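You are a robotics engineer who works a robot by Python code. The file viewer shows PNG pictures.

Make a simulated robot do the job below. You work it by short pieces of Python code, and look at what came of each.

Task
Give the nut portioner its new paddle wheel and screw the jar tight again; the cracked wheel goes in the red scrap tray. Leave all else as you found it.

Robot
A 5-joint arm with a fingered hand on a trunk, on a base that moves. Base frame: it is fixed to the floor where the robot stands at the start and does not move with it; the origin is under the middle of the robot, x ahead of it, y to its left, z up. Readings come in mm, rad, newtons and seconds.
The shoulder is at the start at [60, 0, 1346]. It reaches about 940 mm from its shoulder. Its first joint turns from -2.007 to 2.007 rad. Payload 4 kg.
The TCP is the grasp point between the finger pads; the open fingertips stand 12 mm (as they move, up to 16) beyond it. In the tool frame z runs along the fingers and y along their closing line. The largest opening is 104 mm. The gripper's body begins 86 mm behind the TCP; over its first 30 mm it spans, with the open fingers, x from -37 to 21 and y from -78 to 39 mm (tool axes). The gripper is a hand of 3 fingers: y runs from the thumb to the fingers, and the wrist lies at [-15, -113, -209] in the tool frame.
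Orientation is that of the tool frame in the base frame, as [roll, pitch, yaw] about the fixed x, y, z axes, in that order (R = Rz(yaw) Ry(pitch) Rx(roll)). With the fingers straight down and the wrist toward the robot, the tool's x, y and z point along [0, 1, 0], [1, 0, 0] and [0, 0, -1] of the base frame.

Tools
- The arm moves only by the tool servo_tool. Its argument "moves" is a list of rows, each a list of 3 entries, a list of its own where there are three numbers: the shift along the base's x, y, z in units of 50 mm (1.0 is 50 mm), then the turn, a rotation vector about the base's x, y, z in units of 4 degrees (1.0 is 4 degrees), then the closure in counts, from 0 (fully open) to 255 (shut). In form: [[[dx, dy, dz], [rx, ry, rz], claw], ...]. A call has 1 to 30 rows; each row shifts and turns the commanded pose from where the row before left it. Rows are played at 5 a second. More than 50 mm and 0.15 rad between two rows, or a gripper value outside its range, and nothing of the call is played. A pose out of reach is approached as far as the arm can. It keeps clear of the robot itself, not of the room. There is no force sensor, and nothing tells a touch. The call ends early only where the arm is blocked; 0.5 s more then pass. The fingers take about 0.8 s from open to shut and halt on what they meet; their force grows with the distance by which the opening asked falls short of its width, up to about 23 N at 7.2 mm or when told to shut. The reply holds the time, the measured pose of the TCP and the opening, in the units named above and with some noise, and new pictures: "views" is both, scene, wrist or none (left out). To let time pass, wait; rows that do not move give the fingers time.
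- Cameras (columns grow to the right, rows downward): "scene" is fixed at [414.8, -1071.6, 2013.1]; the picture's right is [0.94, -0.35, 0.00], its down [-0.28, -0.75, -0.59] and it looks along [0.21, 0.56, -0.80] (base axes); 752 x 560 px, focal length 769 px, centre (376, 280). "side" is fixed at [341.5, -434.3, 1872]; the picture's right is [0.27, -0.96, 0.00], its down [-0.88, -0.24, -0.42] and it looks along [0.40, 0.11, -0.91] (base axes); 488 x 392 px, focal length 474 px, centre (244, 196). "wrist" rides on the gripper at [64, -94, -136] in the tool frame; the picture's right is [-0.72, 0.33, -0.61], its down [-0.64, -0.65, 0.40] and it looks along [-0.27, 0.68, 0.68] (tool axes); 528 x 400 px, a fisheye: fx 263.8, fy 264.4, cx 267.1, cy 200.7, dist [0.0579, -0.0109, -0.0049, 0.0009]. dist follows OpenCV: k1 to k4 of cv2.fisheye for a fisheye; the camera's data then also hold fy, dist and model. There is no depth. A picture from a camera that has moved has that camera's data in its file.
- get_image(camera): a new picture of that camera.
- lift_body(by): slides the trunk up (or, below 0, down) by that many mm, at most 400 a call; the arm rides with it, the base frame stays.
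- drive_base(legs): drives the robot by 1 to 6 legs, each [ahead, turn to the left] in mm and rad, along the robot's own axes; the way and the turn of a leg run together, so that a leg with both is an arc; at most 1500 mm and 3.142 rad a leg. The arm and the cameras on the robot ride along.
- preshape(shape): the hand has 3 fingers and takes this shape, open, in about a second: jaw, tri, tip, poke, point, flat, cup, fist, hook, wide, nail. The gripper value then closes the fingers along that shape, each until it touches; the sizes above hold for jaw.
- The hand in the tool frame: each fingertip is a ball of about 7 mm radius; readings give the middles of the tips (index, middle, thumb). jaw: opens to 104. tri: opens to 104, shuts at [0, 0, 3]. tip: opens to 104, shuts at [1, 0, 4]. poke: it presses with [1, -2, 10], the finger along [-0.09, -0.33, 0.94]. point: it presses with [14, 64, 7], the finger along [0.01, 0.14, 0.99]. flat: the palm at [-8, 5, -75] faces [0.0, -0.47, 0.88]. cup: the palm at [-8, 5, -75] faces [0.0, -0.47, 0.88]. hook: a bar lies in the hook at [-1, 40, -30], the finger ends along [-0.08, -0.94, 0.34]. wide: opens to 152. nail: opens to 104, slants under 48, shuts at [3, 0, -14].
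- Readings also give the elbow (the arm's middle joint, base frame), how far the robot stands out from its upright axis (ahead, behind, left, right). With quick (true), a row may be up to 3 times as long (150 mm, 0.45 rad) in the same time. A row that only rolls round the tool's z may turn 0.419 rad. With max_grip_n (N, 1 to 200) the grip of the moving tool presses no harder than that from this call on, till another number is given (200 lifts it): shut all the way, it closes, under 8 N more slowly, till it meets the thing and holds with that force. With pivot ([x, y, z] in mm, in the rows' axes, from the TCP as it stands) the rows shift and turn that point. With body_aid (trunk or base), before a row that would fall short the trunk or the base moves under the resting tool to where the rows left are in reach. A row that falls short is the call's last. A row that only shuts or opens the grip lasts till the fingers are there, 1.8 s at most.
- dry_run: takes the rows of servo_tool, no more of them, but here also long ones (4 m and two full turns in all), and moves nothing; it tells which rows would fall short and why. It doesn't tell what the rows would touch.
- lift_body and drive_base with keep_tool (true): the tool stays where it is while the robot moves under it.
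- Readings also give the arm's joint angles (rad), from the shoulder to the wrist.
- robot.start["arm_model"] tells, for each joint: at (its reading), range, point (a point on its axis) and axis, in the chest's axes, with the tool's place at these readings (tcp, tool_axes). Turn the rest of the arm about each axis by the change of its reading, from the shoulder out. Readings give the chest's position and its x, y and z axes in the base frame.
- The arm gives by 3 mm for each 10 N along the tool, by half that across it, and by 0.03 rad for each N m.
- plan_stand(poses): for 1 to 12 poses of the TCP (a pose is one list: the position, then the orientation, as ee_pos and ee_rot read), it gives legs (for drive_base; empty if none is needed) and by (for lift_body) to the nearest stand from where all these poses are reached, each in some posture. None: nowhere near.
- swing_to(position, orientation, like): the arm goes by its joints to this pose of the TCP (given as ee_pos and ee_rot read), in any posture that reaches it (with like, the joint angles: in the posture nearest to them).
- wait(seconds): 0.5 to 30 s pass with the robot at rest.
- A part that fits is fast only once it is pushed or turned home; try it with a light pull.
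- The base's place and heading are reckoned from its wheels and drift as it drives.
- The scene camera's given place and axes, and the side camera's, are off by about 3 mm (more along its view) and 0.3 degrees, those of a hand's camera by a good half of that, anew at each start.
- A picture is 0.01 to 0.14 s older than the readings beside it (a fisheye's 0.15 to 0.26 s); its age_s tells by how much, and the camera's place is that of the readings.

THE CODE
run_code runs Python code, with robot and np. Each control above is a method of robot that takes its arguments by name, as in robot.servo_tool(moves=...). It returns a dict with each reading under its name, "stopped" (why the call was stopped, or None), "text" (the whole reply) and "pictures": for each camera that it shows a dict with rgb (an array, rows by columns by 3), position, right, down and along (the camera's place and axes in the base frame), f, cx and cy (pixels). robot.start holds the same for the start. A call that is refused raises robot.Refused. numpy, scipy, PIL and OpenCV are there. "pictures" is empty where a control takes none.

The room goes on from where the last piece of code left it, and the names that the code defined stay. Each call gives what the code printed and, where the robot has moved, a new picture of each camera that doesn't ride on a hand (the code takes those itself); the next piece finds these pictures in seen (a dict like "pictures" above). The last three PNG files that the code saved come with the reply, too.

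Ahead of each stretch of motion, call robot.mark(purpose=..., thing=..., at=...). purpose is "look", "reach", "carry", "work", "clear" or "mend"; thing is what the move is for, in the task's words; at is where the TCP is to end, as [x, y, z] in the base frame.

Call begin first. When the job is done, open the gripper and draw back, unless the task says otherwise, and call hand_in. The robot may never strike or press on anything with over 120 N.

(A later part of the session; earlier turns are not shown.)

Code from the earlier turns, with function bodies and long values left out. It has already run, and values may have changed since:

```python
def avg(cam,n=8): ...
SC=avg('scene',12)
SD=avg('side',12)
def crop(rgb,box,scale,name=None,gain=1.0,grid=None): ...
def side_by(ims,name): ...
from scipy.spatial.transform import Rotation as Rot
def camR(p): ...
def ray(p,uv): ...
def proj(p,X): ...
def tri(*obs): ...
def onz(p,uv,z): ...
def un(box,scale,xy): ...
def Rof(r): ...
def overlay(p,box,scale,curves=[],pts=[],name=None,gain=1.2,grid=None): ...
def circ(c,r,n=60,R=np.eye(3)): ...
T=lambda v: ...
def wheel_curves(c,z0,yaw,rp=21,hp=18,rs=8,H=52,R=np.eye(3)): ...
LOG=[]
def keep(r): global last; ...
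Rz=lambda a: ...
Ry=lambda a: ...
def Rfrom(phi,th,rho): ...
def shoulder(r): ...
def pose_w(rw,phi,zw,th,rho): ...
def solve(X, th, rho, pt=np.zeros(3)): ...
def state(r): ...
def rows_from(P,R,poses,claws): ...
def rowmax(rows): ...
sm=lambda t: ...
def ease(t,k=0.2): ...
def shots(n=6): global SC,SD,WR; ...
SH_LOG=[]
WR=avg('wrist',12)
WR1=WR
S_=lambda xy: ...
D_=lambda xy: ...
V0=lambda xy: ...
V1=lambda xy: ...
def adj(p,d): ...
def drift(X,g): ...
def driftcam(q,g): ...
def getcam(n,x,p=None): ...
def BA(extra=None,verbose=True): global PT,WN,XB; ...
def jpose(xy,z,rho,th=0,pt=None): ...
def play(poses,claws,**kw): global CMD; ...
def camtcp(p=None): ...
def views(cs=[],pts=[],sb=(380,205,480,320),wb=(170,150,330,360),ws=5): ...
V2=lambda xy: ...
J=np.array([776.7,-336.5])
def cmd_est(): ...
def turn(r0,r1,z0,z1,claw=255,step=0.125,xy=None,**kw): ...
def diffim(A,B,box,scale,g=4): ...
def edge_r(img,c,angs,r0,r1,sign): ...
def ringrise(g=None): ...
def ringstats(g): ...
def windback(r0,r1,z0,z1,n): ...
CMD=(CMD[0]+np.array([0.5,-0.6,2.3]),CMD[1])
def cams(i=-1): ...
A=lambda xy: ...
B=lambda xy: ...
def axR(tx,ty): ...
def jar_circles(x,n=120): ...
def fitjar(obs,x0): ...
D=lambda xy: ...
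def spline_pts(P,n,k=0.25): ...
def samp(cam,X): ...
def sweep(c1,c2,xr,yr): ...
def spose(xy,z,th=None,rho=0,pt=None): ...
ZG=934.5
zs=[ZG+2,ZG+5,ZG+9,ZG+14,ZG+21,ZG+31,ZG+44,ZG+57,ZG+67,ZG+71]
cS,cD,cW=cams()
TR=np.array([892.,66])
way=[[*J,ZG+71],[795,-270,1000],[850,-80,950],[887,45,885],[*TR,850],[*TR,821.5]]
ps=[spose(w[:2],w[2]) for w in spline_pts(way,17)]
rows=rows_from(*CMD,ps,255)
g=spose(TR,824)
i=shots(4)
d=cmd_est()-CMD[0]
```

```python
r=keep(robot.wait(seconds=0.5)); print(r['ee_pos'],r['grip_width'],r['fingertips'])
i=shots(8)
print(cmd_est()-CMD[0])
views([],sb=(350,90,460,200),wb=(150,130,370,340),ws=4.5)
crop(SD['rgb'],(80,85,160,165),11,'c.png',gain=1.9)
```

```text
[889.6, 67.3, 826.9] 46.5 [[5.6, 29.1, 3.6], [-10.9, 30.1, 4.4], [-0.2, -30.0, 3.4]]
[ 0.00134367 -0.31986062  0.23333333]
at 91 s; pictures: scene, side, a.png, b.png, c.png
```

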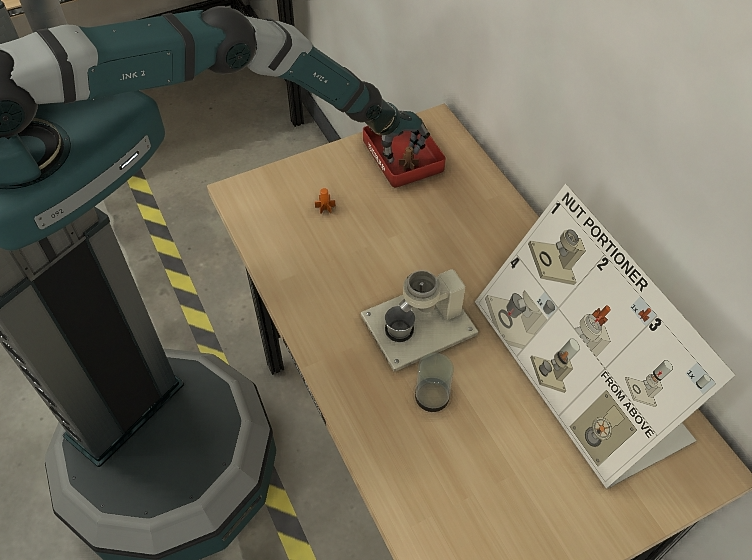

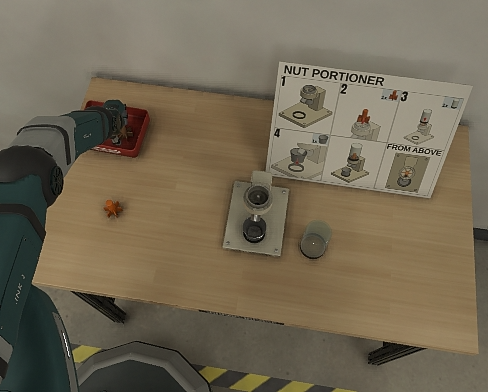

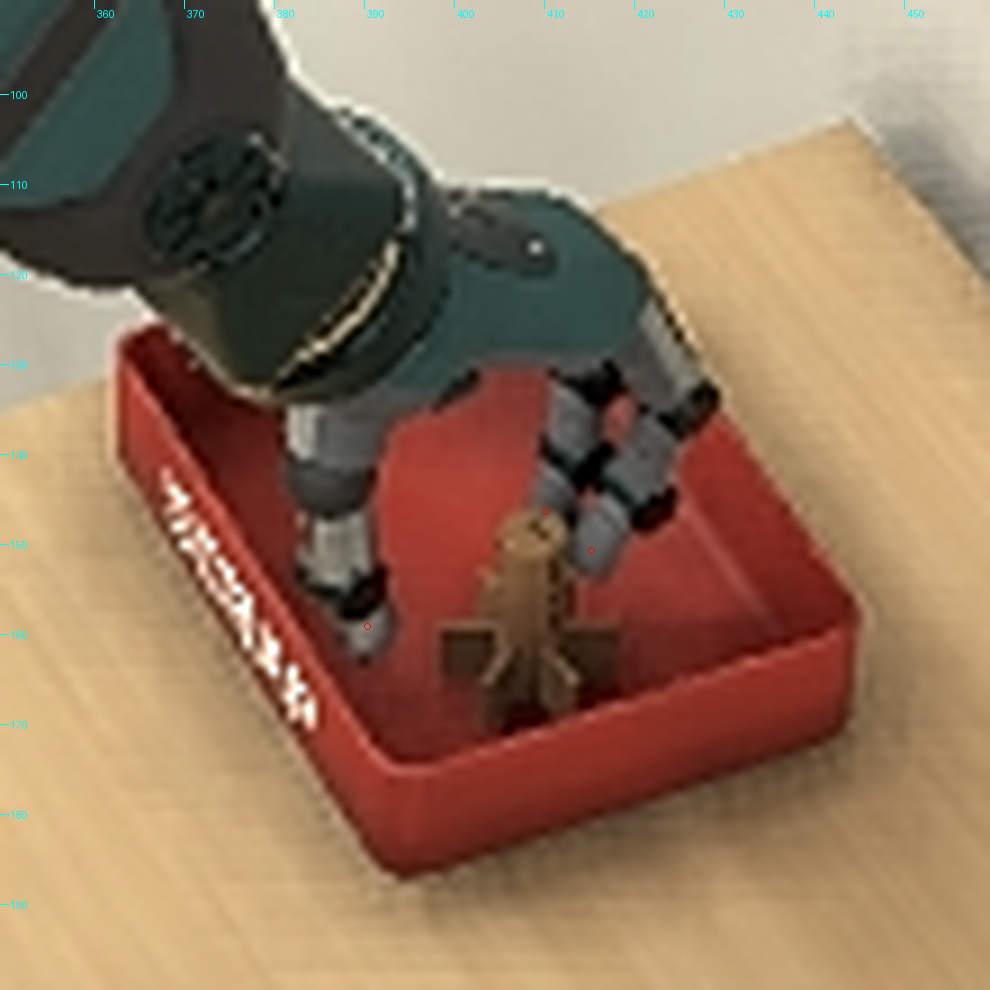

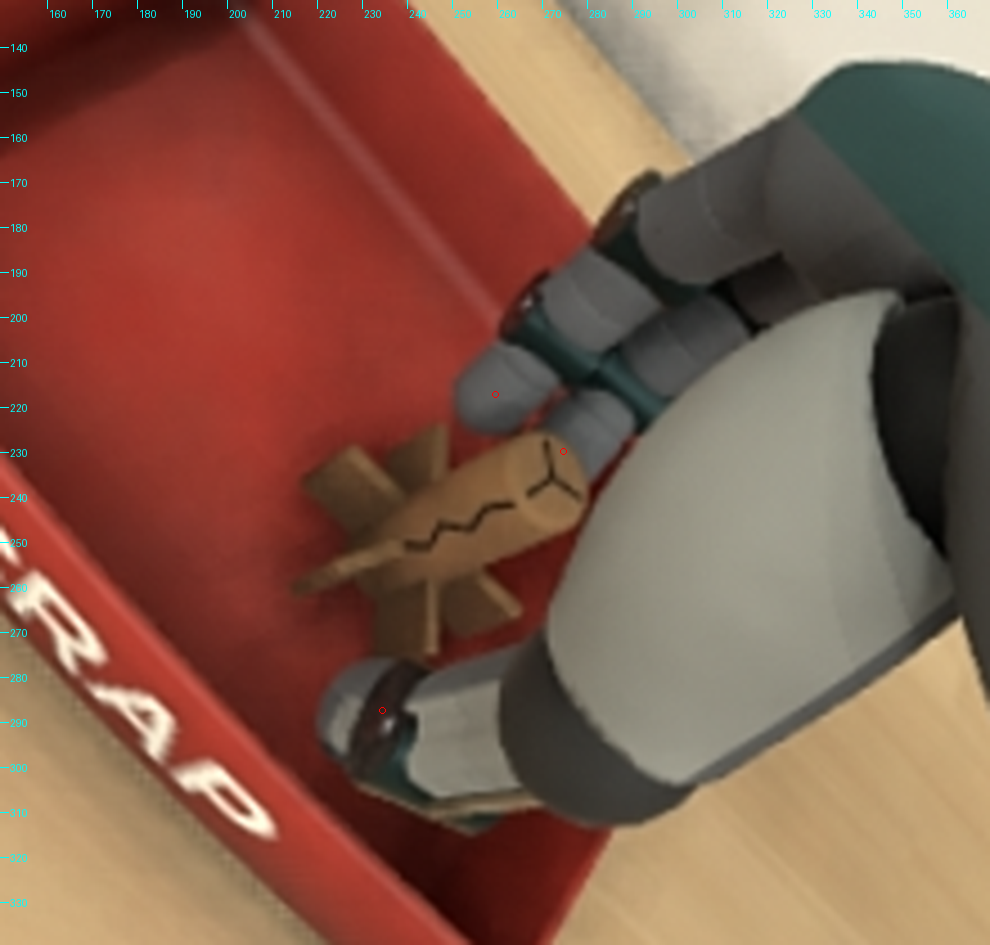

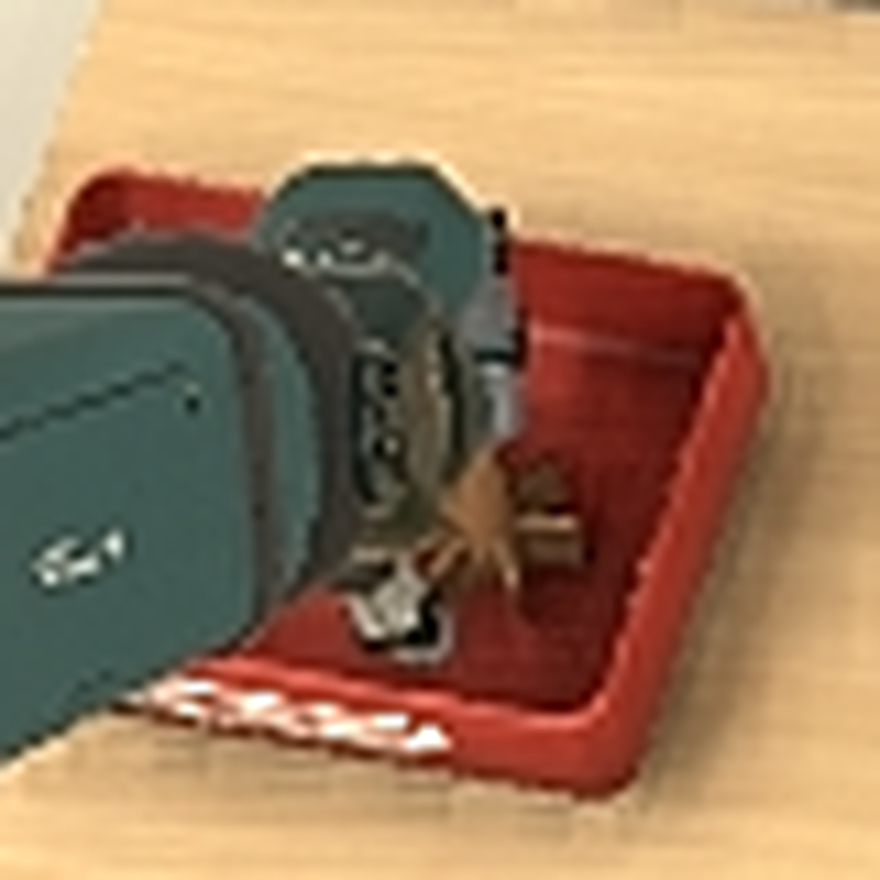

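```python
NW=np.array([695.8,11.0])
way=[[*TR,824],[891,66,852],[865,59,882],[760,30,885],[700,12,866],[*NW,848]]
ps=[spose(w[:2],w[2]) for w in spline_pts(way,11)]
robot.mark(purpose='reach',thing='new paddle wheel',at=ps[-1][0].round().tolist())
r=play(ps,145)
i=shots(12); print(i,camtcp(WR)[0]-CMD[0],cmd_est()-CMD[0])
views(wheel_curves(NW,781,np.radians(46.9),H=49.1),sb=(290,130,400,230),wb=(160,200,300,330),ws=7)
crop(SC['rgb'],(395,262,450,312),18,'c.png',gain=1.5)
```

```text
t 93.4 stopped None pos [694.8, 12.6, 851.4] err [-0.4 -0.3 -0.1] [ 0.0005 -0.0015  0.0038] grip 46.5 [[5.6, 29.1, 3.6], [-10.9, 30.1, 4.4], [-0.2, -30.0, 3.4]] q [-1.286, 1.262, 0.0, 1.833, 0.0, -0.599, -0.002]
25 [-0.6261367  -0.10758277  0.34807371] [-0.03908786 -0.26672644  0.43333333]
at 94 s; pictures: scene, side, a.png, b.png, c.png
```

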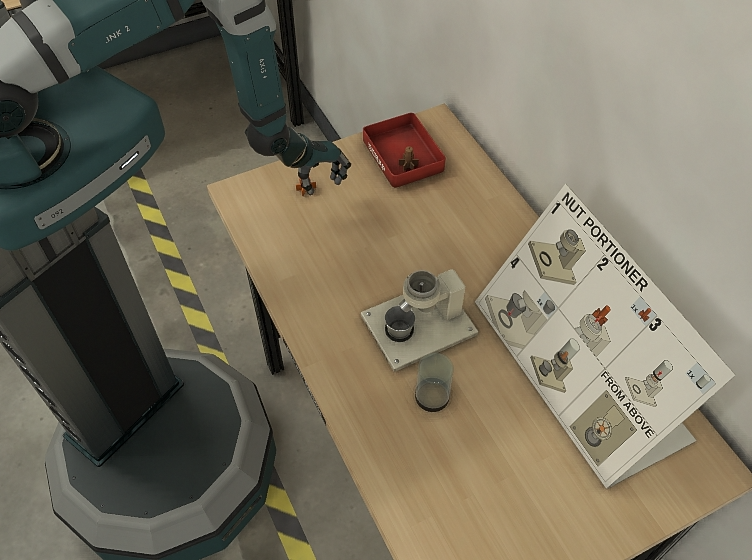

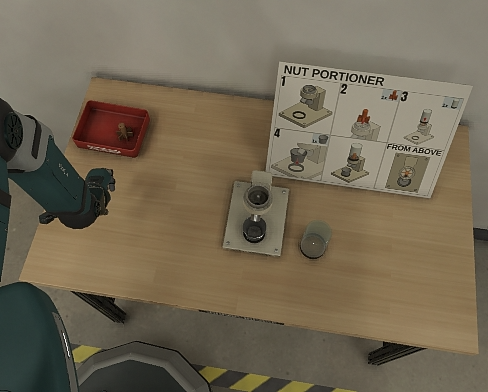

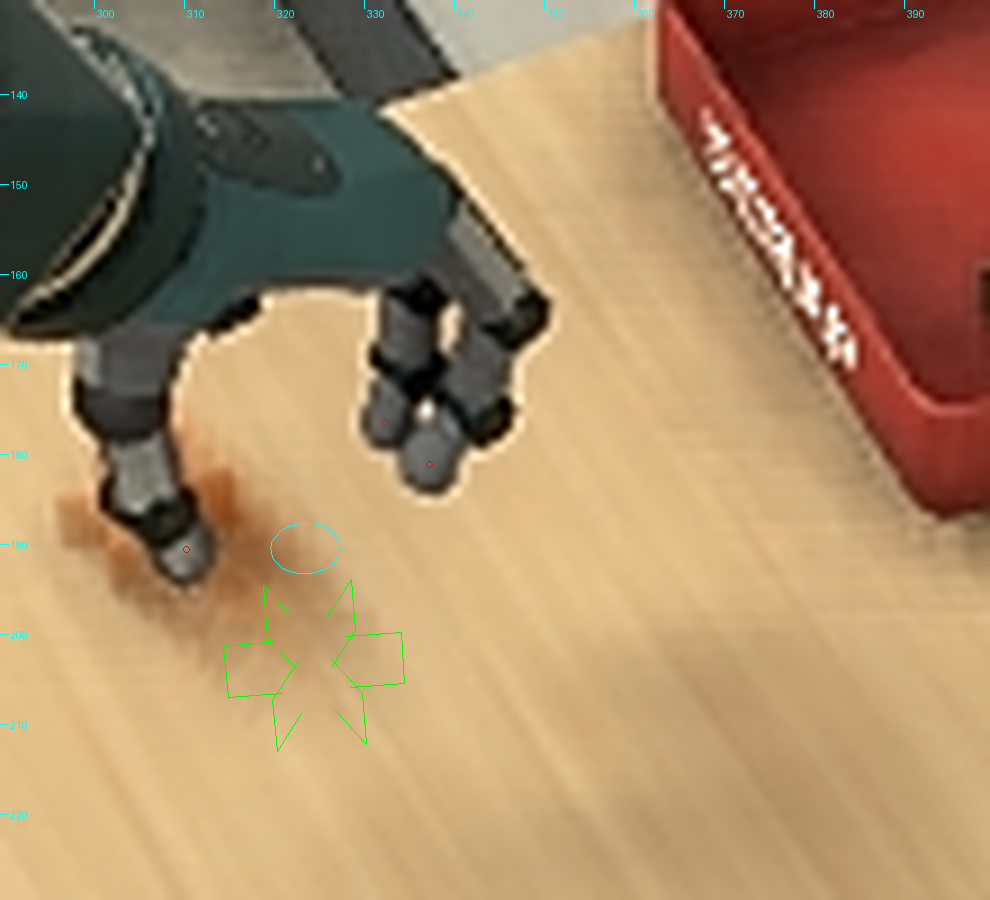

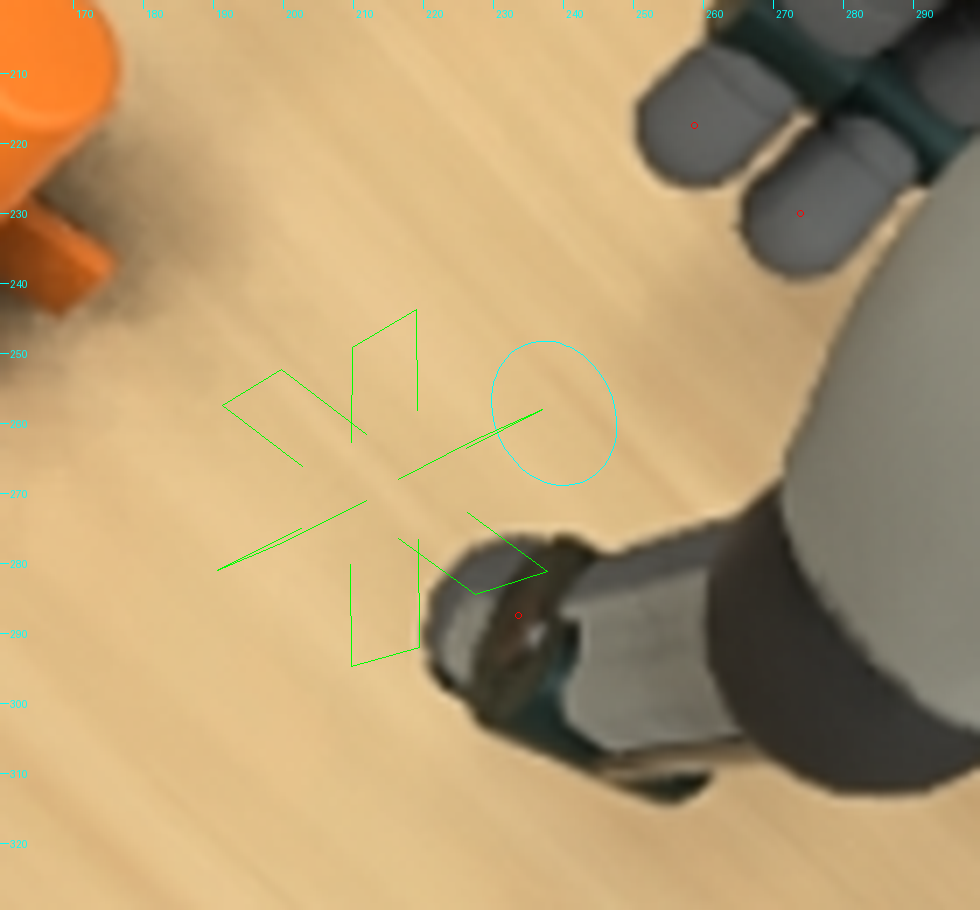

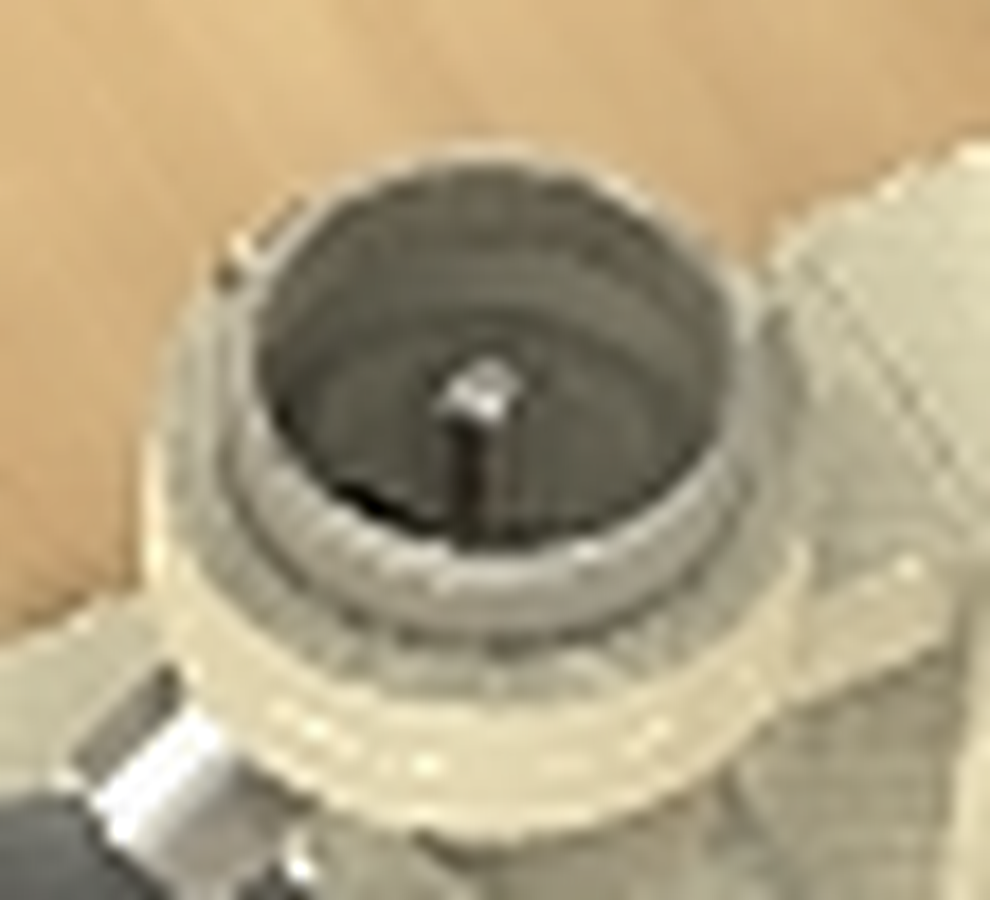

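```python
i=shots(12)
cS,cD,cW=cams()
crop(WR['rgb'],(100,170,220,280),8,'b.png',gain=1.1,grid=10)
side_by([crop(SC['rgb'],(285,160,335,210),10,gain=1.3,grid=5),crop(SD['rgb'],(70,175,130,225),10,gain=1.6,grid=5)],'a.png')
crop(WR['rgb'],(0,0,528,400),2,'c.png',gain=1.1)
```

```text
at 94 s; pictures: b.png, a.png, c.png
```

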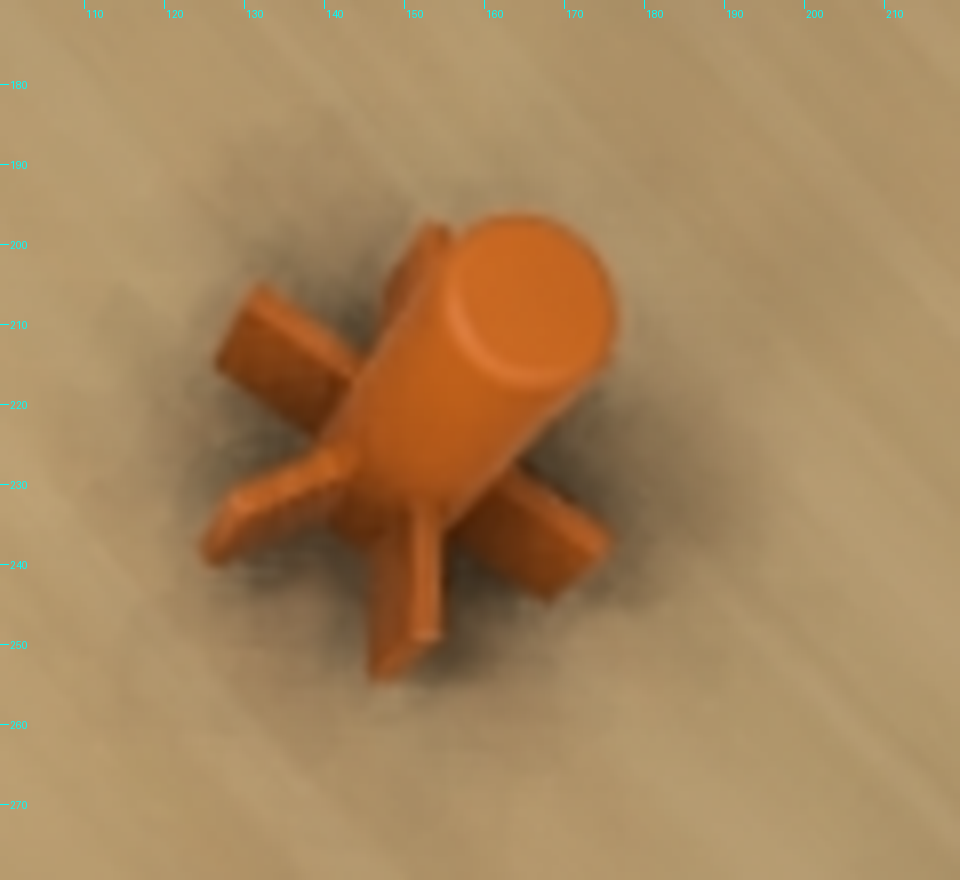

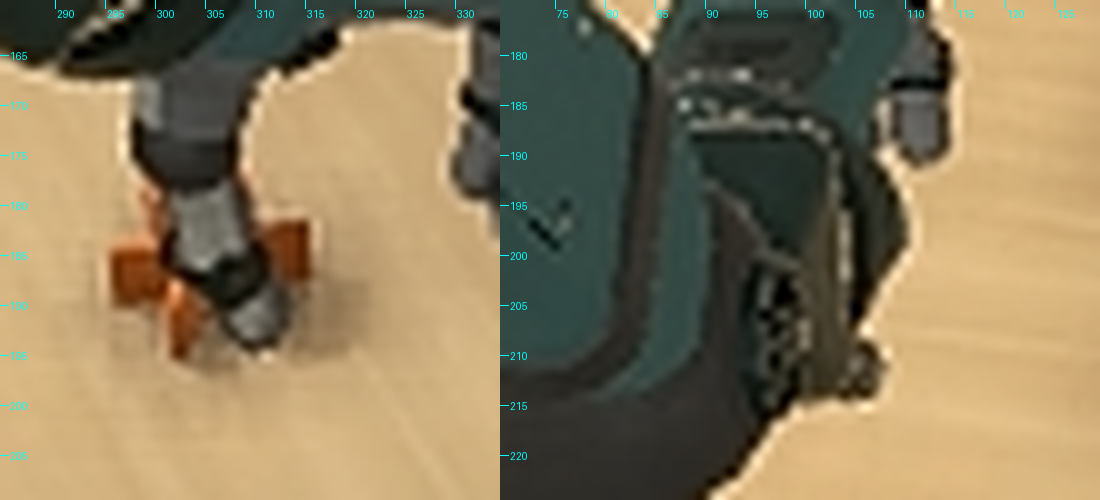

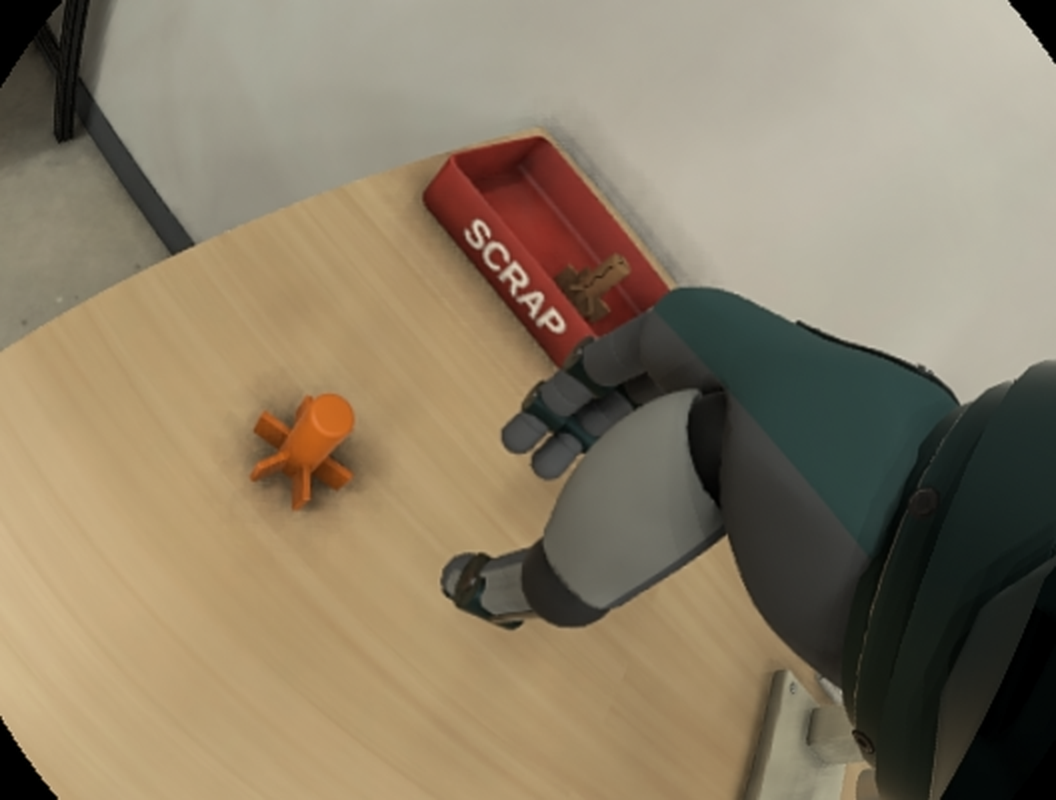

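```python
Bw=lambda xy:un((100,170),8,xy); As=lambda xy:un((285,160),10,xy)
print('top',onz(cW,Bw((532,300)),830.1))
pl=[onz(cW,Bw(p),798.5) for p in [(262,288),(610,542),(232,503),(428,640),(437,225)]]; print(pl)
print('paddle mid',(pl[0]+pl[1])/2, np.linalg.norm(pl[0]-pl[1]), np.degrees(np.arctan2(*(pl[0]-pl[1])[1::-1])))
print('scene',(onz(cS,As((110,252)),798.5)+onz(cS,As((308,222)),798.5))/2)
NW2=onz(cW,Bw((532,300)),830.1)[:2]
cs=wheel_curves(NW2,781,np.radians(46.9),H=49.1,hp=17.5)
overlay(cW,(100,170,220,280),8,cs,name='a.png',gain=1.1); overlay(cS,(285,160,335,210),14,cs,name='b.png')
```

```text
top [671.7  72.1 830.1]
[array([664.8,  92.3, 798.5]), array([680.3,  52.5, 798.5]), array([649.9,  75.8, 798.5]), array([658.3,  54.9, 798.5]), array([684.9,  89.4, 798.5])]
paddle mid [672.55  72.4  798.5 ] 42.711707996754235 111.27828864449407
scene [672.05  72.8  798.5 ]
at 94 s; pictures: a.png, b.png
```

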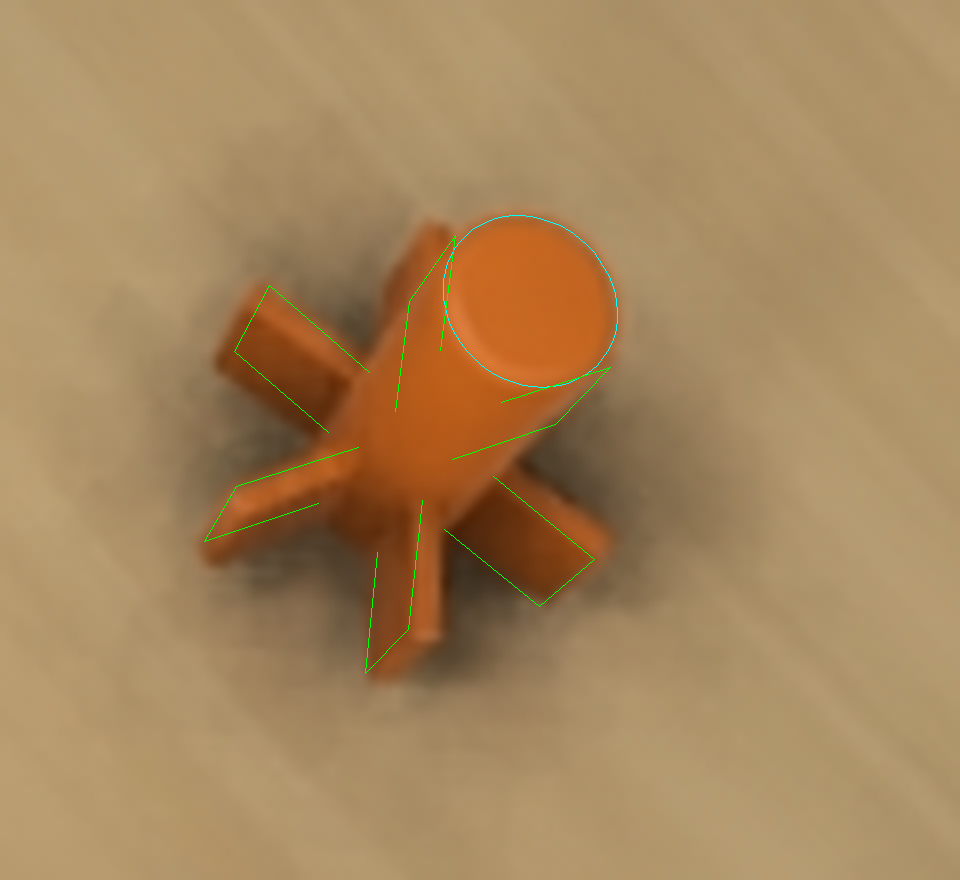

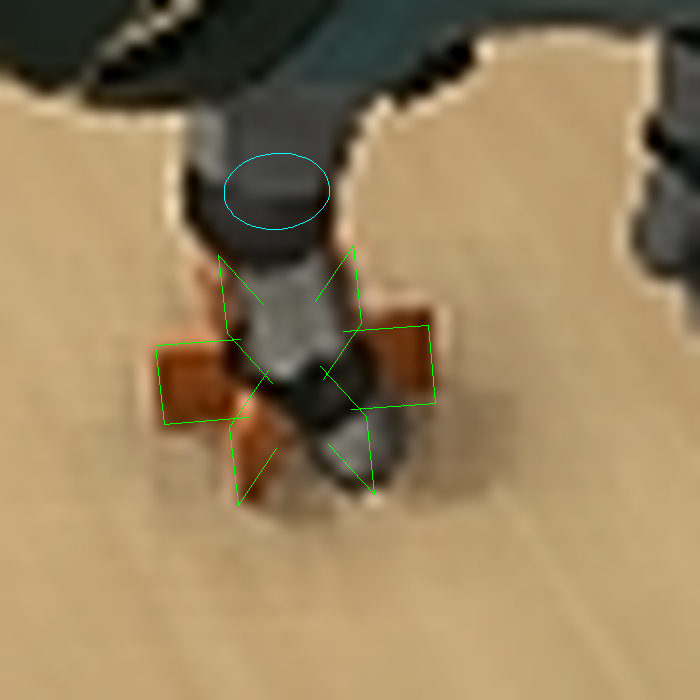

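```python
NW=np.array([672.1,72.3]); ST=np.array([-1.3,0,3.5])
way=[[695.8,11,848],[680,52,848],[672.6,70.5,838],[*NW,826],[*NW,816.5]]
ps=[spose(w[:2],w[2]) for w in spline_pts(way,8,0.35)]
robot.mark(purpose='reach',thing='new paddle wheel',at=ps[-1][0].round().tolist())
r=play(ps,[145,145,145,145,150,158,165,165])
i=shots(12); print(i,camtcp(WR)[0]-CMD[0],cmd_est()-CMD[0])
i=shots(8)
views(wheel_curves(NW,781,np.radians(51.3),H=49.1),sb=(270,130,360,215),wb=(180,190,310,310),ws=8)
```

```text
t 95.7 stopped None pos [672.4, 73.5, 819.3] err [ 0.8  0.  -0.7] [-0.0002  0.0005  0.0026] grip 36.2 [[6.6, 24.9, 3.4], [-10.4, 26.9, 3.5], [-0.3, -25.9, 2.6]] q [-1.415, 1.356, 0.0, 1.745, 0.0, -0.604, 0.0]
27 [-1.61329543 -0.43181773 -0.60898774] [-0.29939089 -0.79198861 -0.3       ]
at 96 s; pictures: scene, side, a.png, b.png
```

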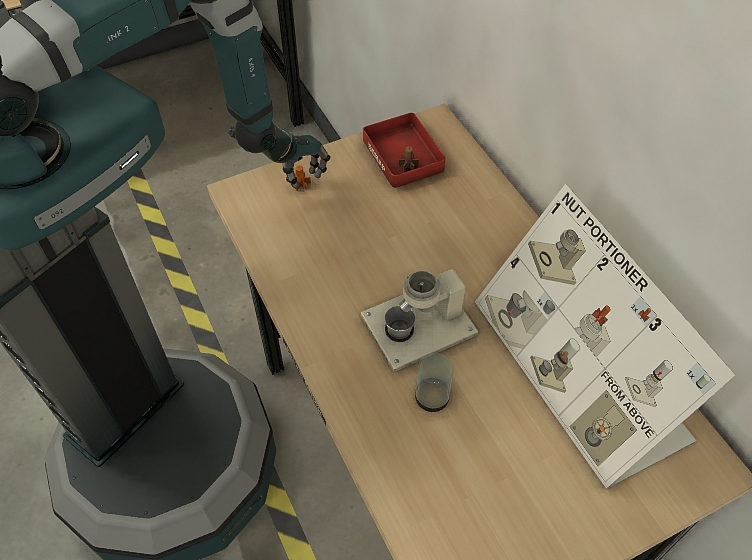

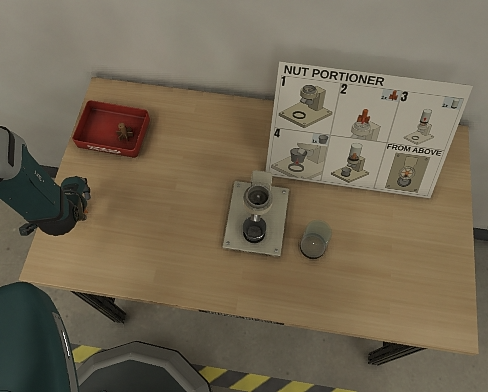

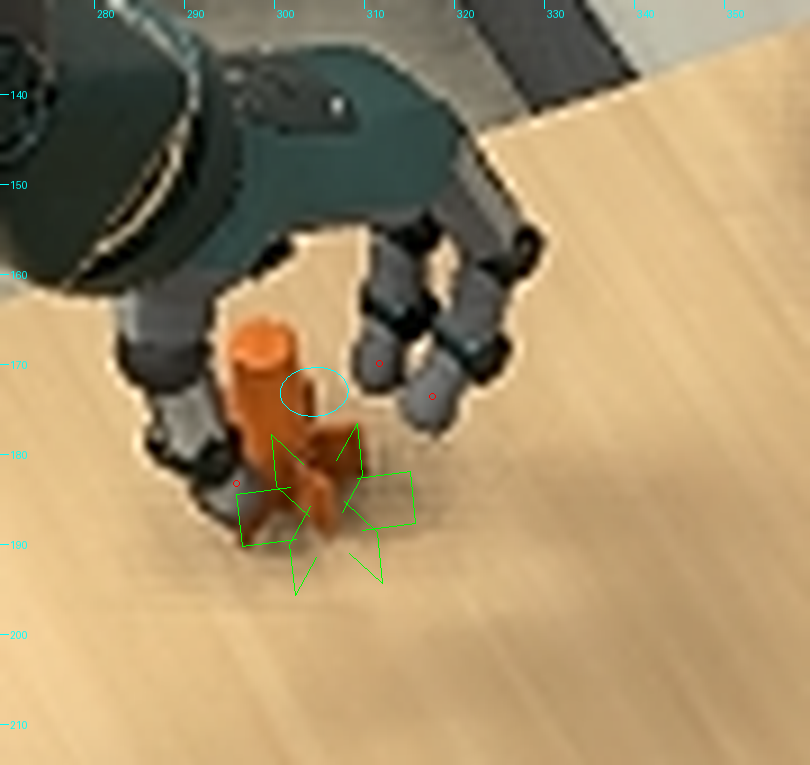

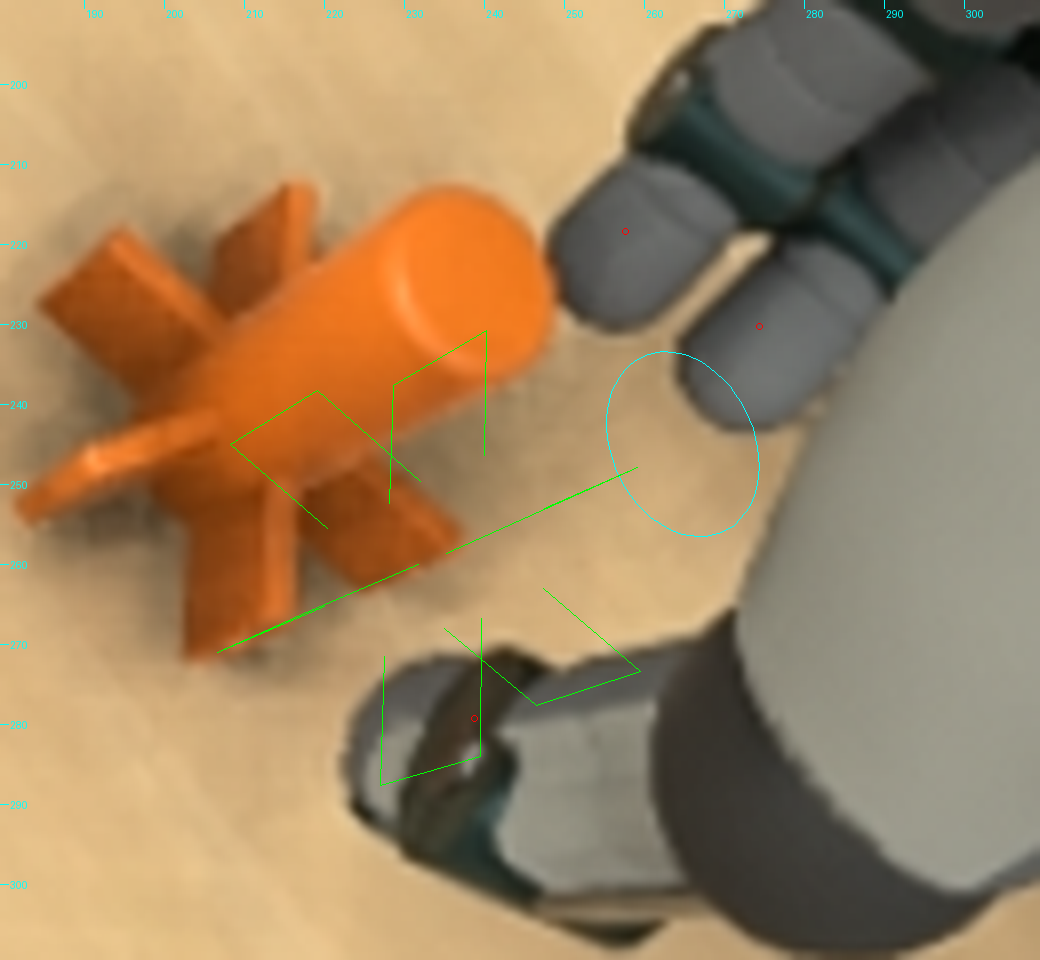

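```python
def wheel_top(img,box=(100,150,330,330)):
    a=img[box[1]:box[3],box[0]:box[2]]; m=(a[...,0]>1.7*a[...,1])&(a[...,0]>90)
    ys,xs=np.nonzero(m); return xs.mean()+box[0],ys.mean()+box[1],m.sum()
print(wheel_top(WR['rgb']))
r=keep(robot.wait(seconds=1.0))
i=shots(10); print(wheel_top(WR['rgb']))
cS,cD,cW=cams()
Bw=lambda xy:un((180,190),8,xy)
print('top',onz(cW,Bw((474,279)),830.1), onz(cS,un((270,130),9,(262,343)),830.1))
pl=[onz(cW,Bw(p),798.5) for p in [(122,230),(462,532),(283,622),(302,186)]]
print((pl[0]+pl[1])/2,(pl[2]+pl[3])/2,np.degrees(np.arctan2(*(pl[0]-pl[1])[1::-1])))
crop(WR['rgb'],(180,190,310,310),8,'b.png',gain=1.3,grid=10)
```

```text
(np.float64(222.06913580246913), np.float64(233.84592592592594), np.int64(2025))
(np.float64(222.37531613555893), np.float64(233.8553363682347), np.int64(1977))
top [661.8  93.  830.1] [664.8  91.8 830.1]
[662.95  93.5  798.5 ] [662.15  92.85 798.5 ] 111.47472656433939
at 97 s; pictures: scene, side, b.png
```

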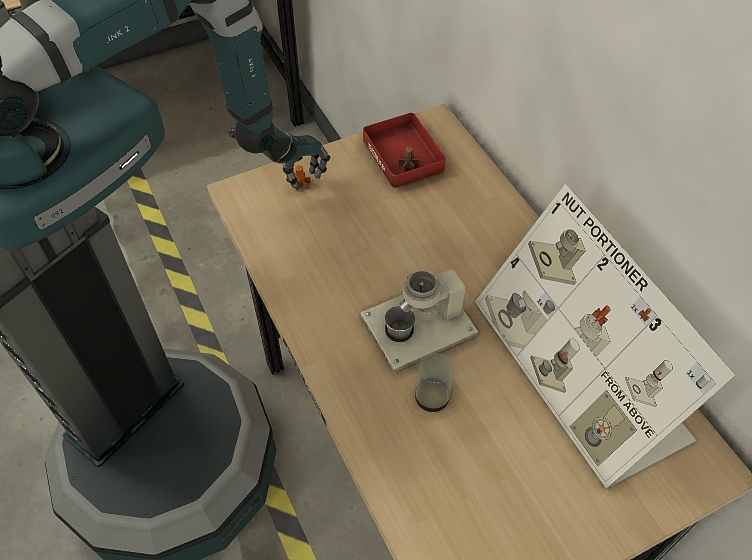

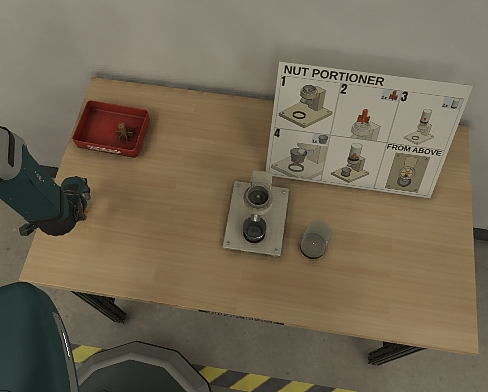

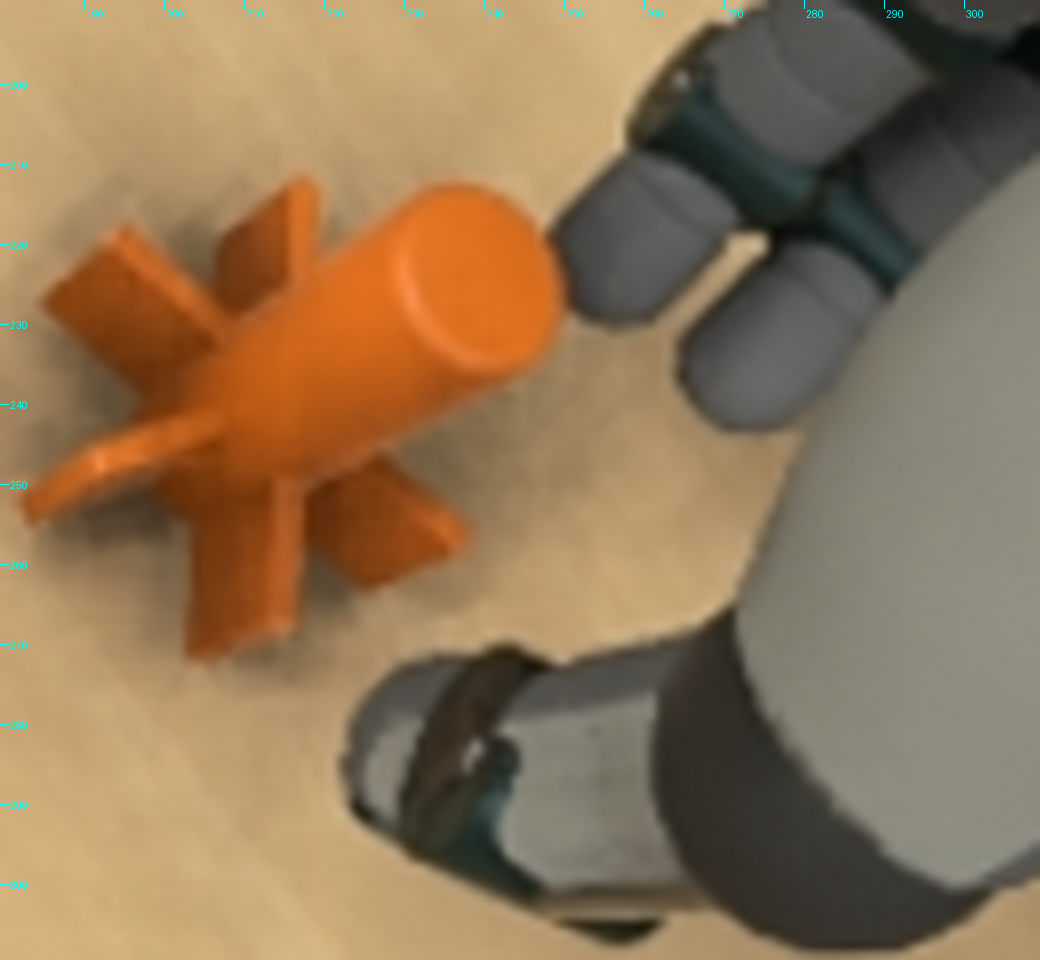

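```python
mp=[];mr=[]
for li,a,b,w in SH_LOG:
    r_=LOG[li]; R=Rof(r_); mp.append(R.T@(np.array(w['position'])-np.array(r_['ee_pos']))); mr.append(camR(w)@R)
MOUNT_P=np.median(mp,0); MOUNT_R=Rot.from_matrix(mr).mean().as_matrix(); print(MOUNT_P,np.std(mp,0))
def toolcam(img):
    p=dict(WR1); p['position']=MOUNT_P; p['right'],p['down'],p['along']=MOUNT_R; p['rgb']=img; return adj(p,XB[12:18])
cT=toolcam(WR['rgb'])
print('old stem top in tool',onz(cT,(262.4,247.8),938-947.7))
top=onz(cT,Bw((481,278)),820-830.1); pl=[onz(cT,Bw(p),820-798.5) for p in [(126,228),(468,530),(286,622),(306,180)]]
print(top,(pl[0]+pl[1])/2,(pl[2]+pl[3])/2)
X=CMD[0]+CMD[1]@top; print(X)
```

```text
[  63.81183909  -94.79318871 -135.75310286] [0.65094982 1.40452612 0.81659029]
old stem top in tool [-1.1 -1.8 -9.7]
[ 20.7   0.9 -10.1] [20.9  2.2 21.5] [20.85  1.2  21.5 ]
[663.69447633  92.65085187 830.1       ]
at 97 s; pictures: none, as the robot has not moved
```

```python
NW0=NW.copy(); NW=(CMD[0]+CMD[1]@np.array([21.3,1.3,0]))[:2]; print(NW)
ps=[spose(NW0+(NW-NW0)*u,816.5) for u in (0.25,0.7,1.0)]
robot.mark(purpose='reach',thing='new paddle wheel',at=ps[-1][0].round().tolist())
r=play(ps+[ps[-1]]*2,[165,168,178,200,226],max_grip_n=8)
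i=shots(8); i=shots(8)
cT=toolcam(WR['rgb'])
overlay(cT,(190,200,310,310),8,[(circ([-1.3,0,-10.1],8),(0,255,255))],[(np.array(t),(255,0,0)) for t in last['fingertips']],name='b.png',gain=1.3,grid=10)
crop(SC['rgb'],(265,130,345,210),10,'a.png',gain=1.4)
```

```text
[663.80610591  93.36326947]
t 99.5 stopped None pos [662.8, 95.0, 819.4] err [-0.4  0.5 -0.6] [-0.0012  0.0001  0.001 ] grip 14.8 [[6.3, 13.2, 2.7], [-10.9, 12.7, 2.6], [0.1, -11.8, 2.0]] q [-1.461, 1.356, 0.0, 1.742, 0.0, -0.6, 0.0]
at 99 s; pictures: scene, side, b.png, a.png
```

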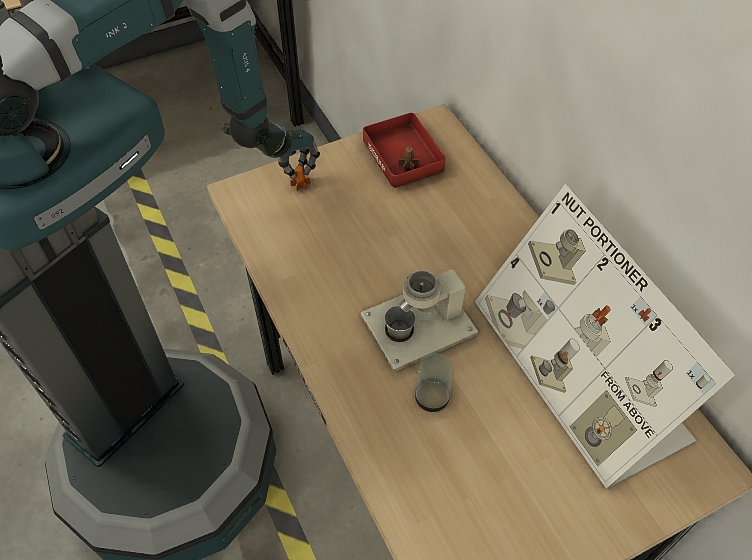

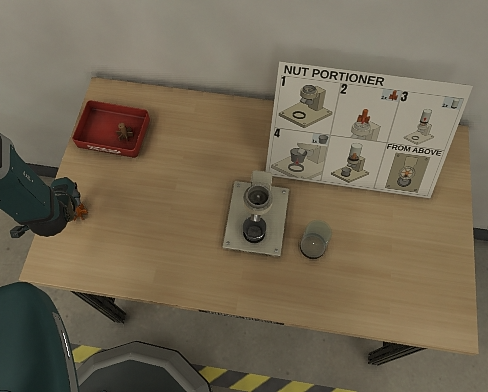

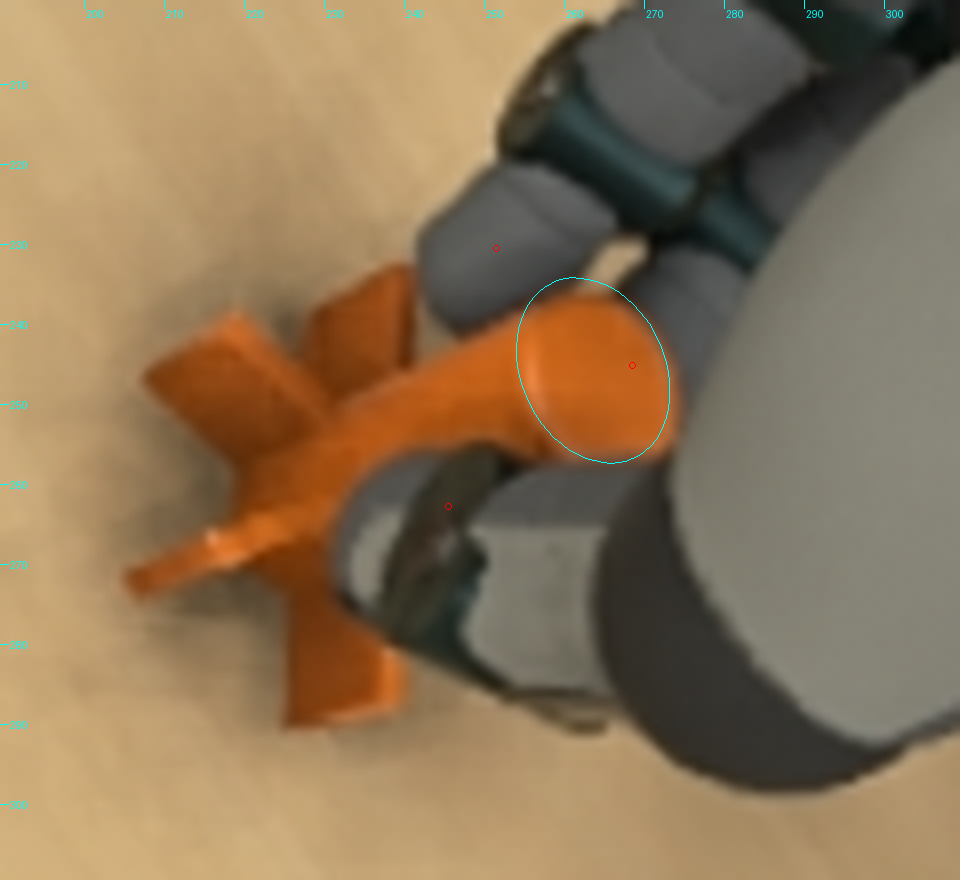

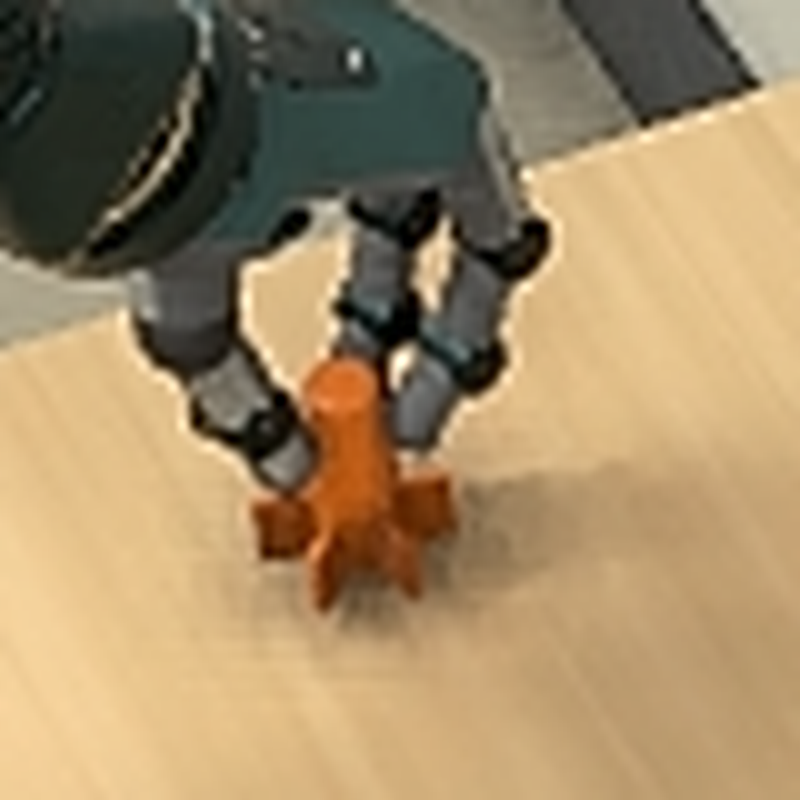

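```python
CL=235
g=spose(NW,816.5)
robot.mark(purpose='carry',thing='new paddle wheel',at=spose(NW,845)[0].round().tolist())
r=play([g]+[spose(NW,z) for z in (819,826,836,843)],CL)
i=shots(8); i=shots(8)
cT=toolcam(WR['rgb'])
overlay(cT,(190,200,310,310),8,[(circ([-1.3,0,-10.1],8),(0,255,255))],[(np.array(t),(255,0,0)) for t in last['fingertips']],name='b.png',gain=1.3,grid=10)
crop(SC['rgb'],(265,120,345,200),10,'a.png',gain=1.4)
```

```text
t 100.9 stopped None pos [663.7, 94.1, 847.8] err [ 0.5 -0.4  1.3] [-0.0012  0.0001  0.001 ] grip 14.1 [[6.0, 11.7, 3.8], [-10.9, 12.7, 2.6], [0.1, -11.8, 2.0]] q [-1.461, 1.279, 0.0, 1.806, 0.0, -0.588, 0.0]
at 101 s; pictures: scene, side, b.png, a.png
```

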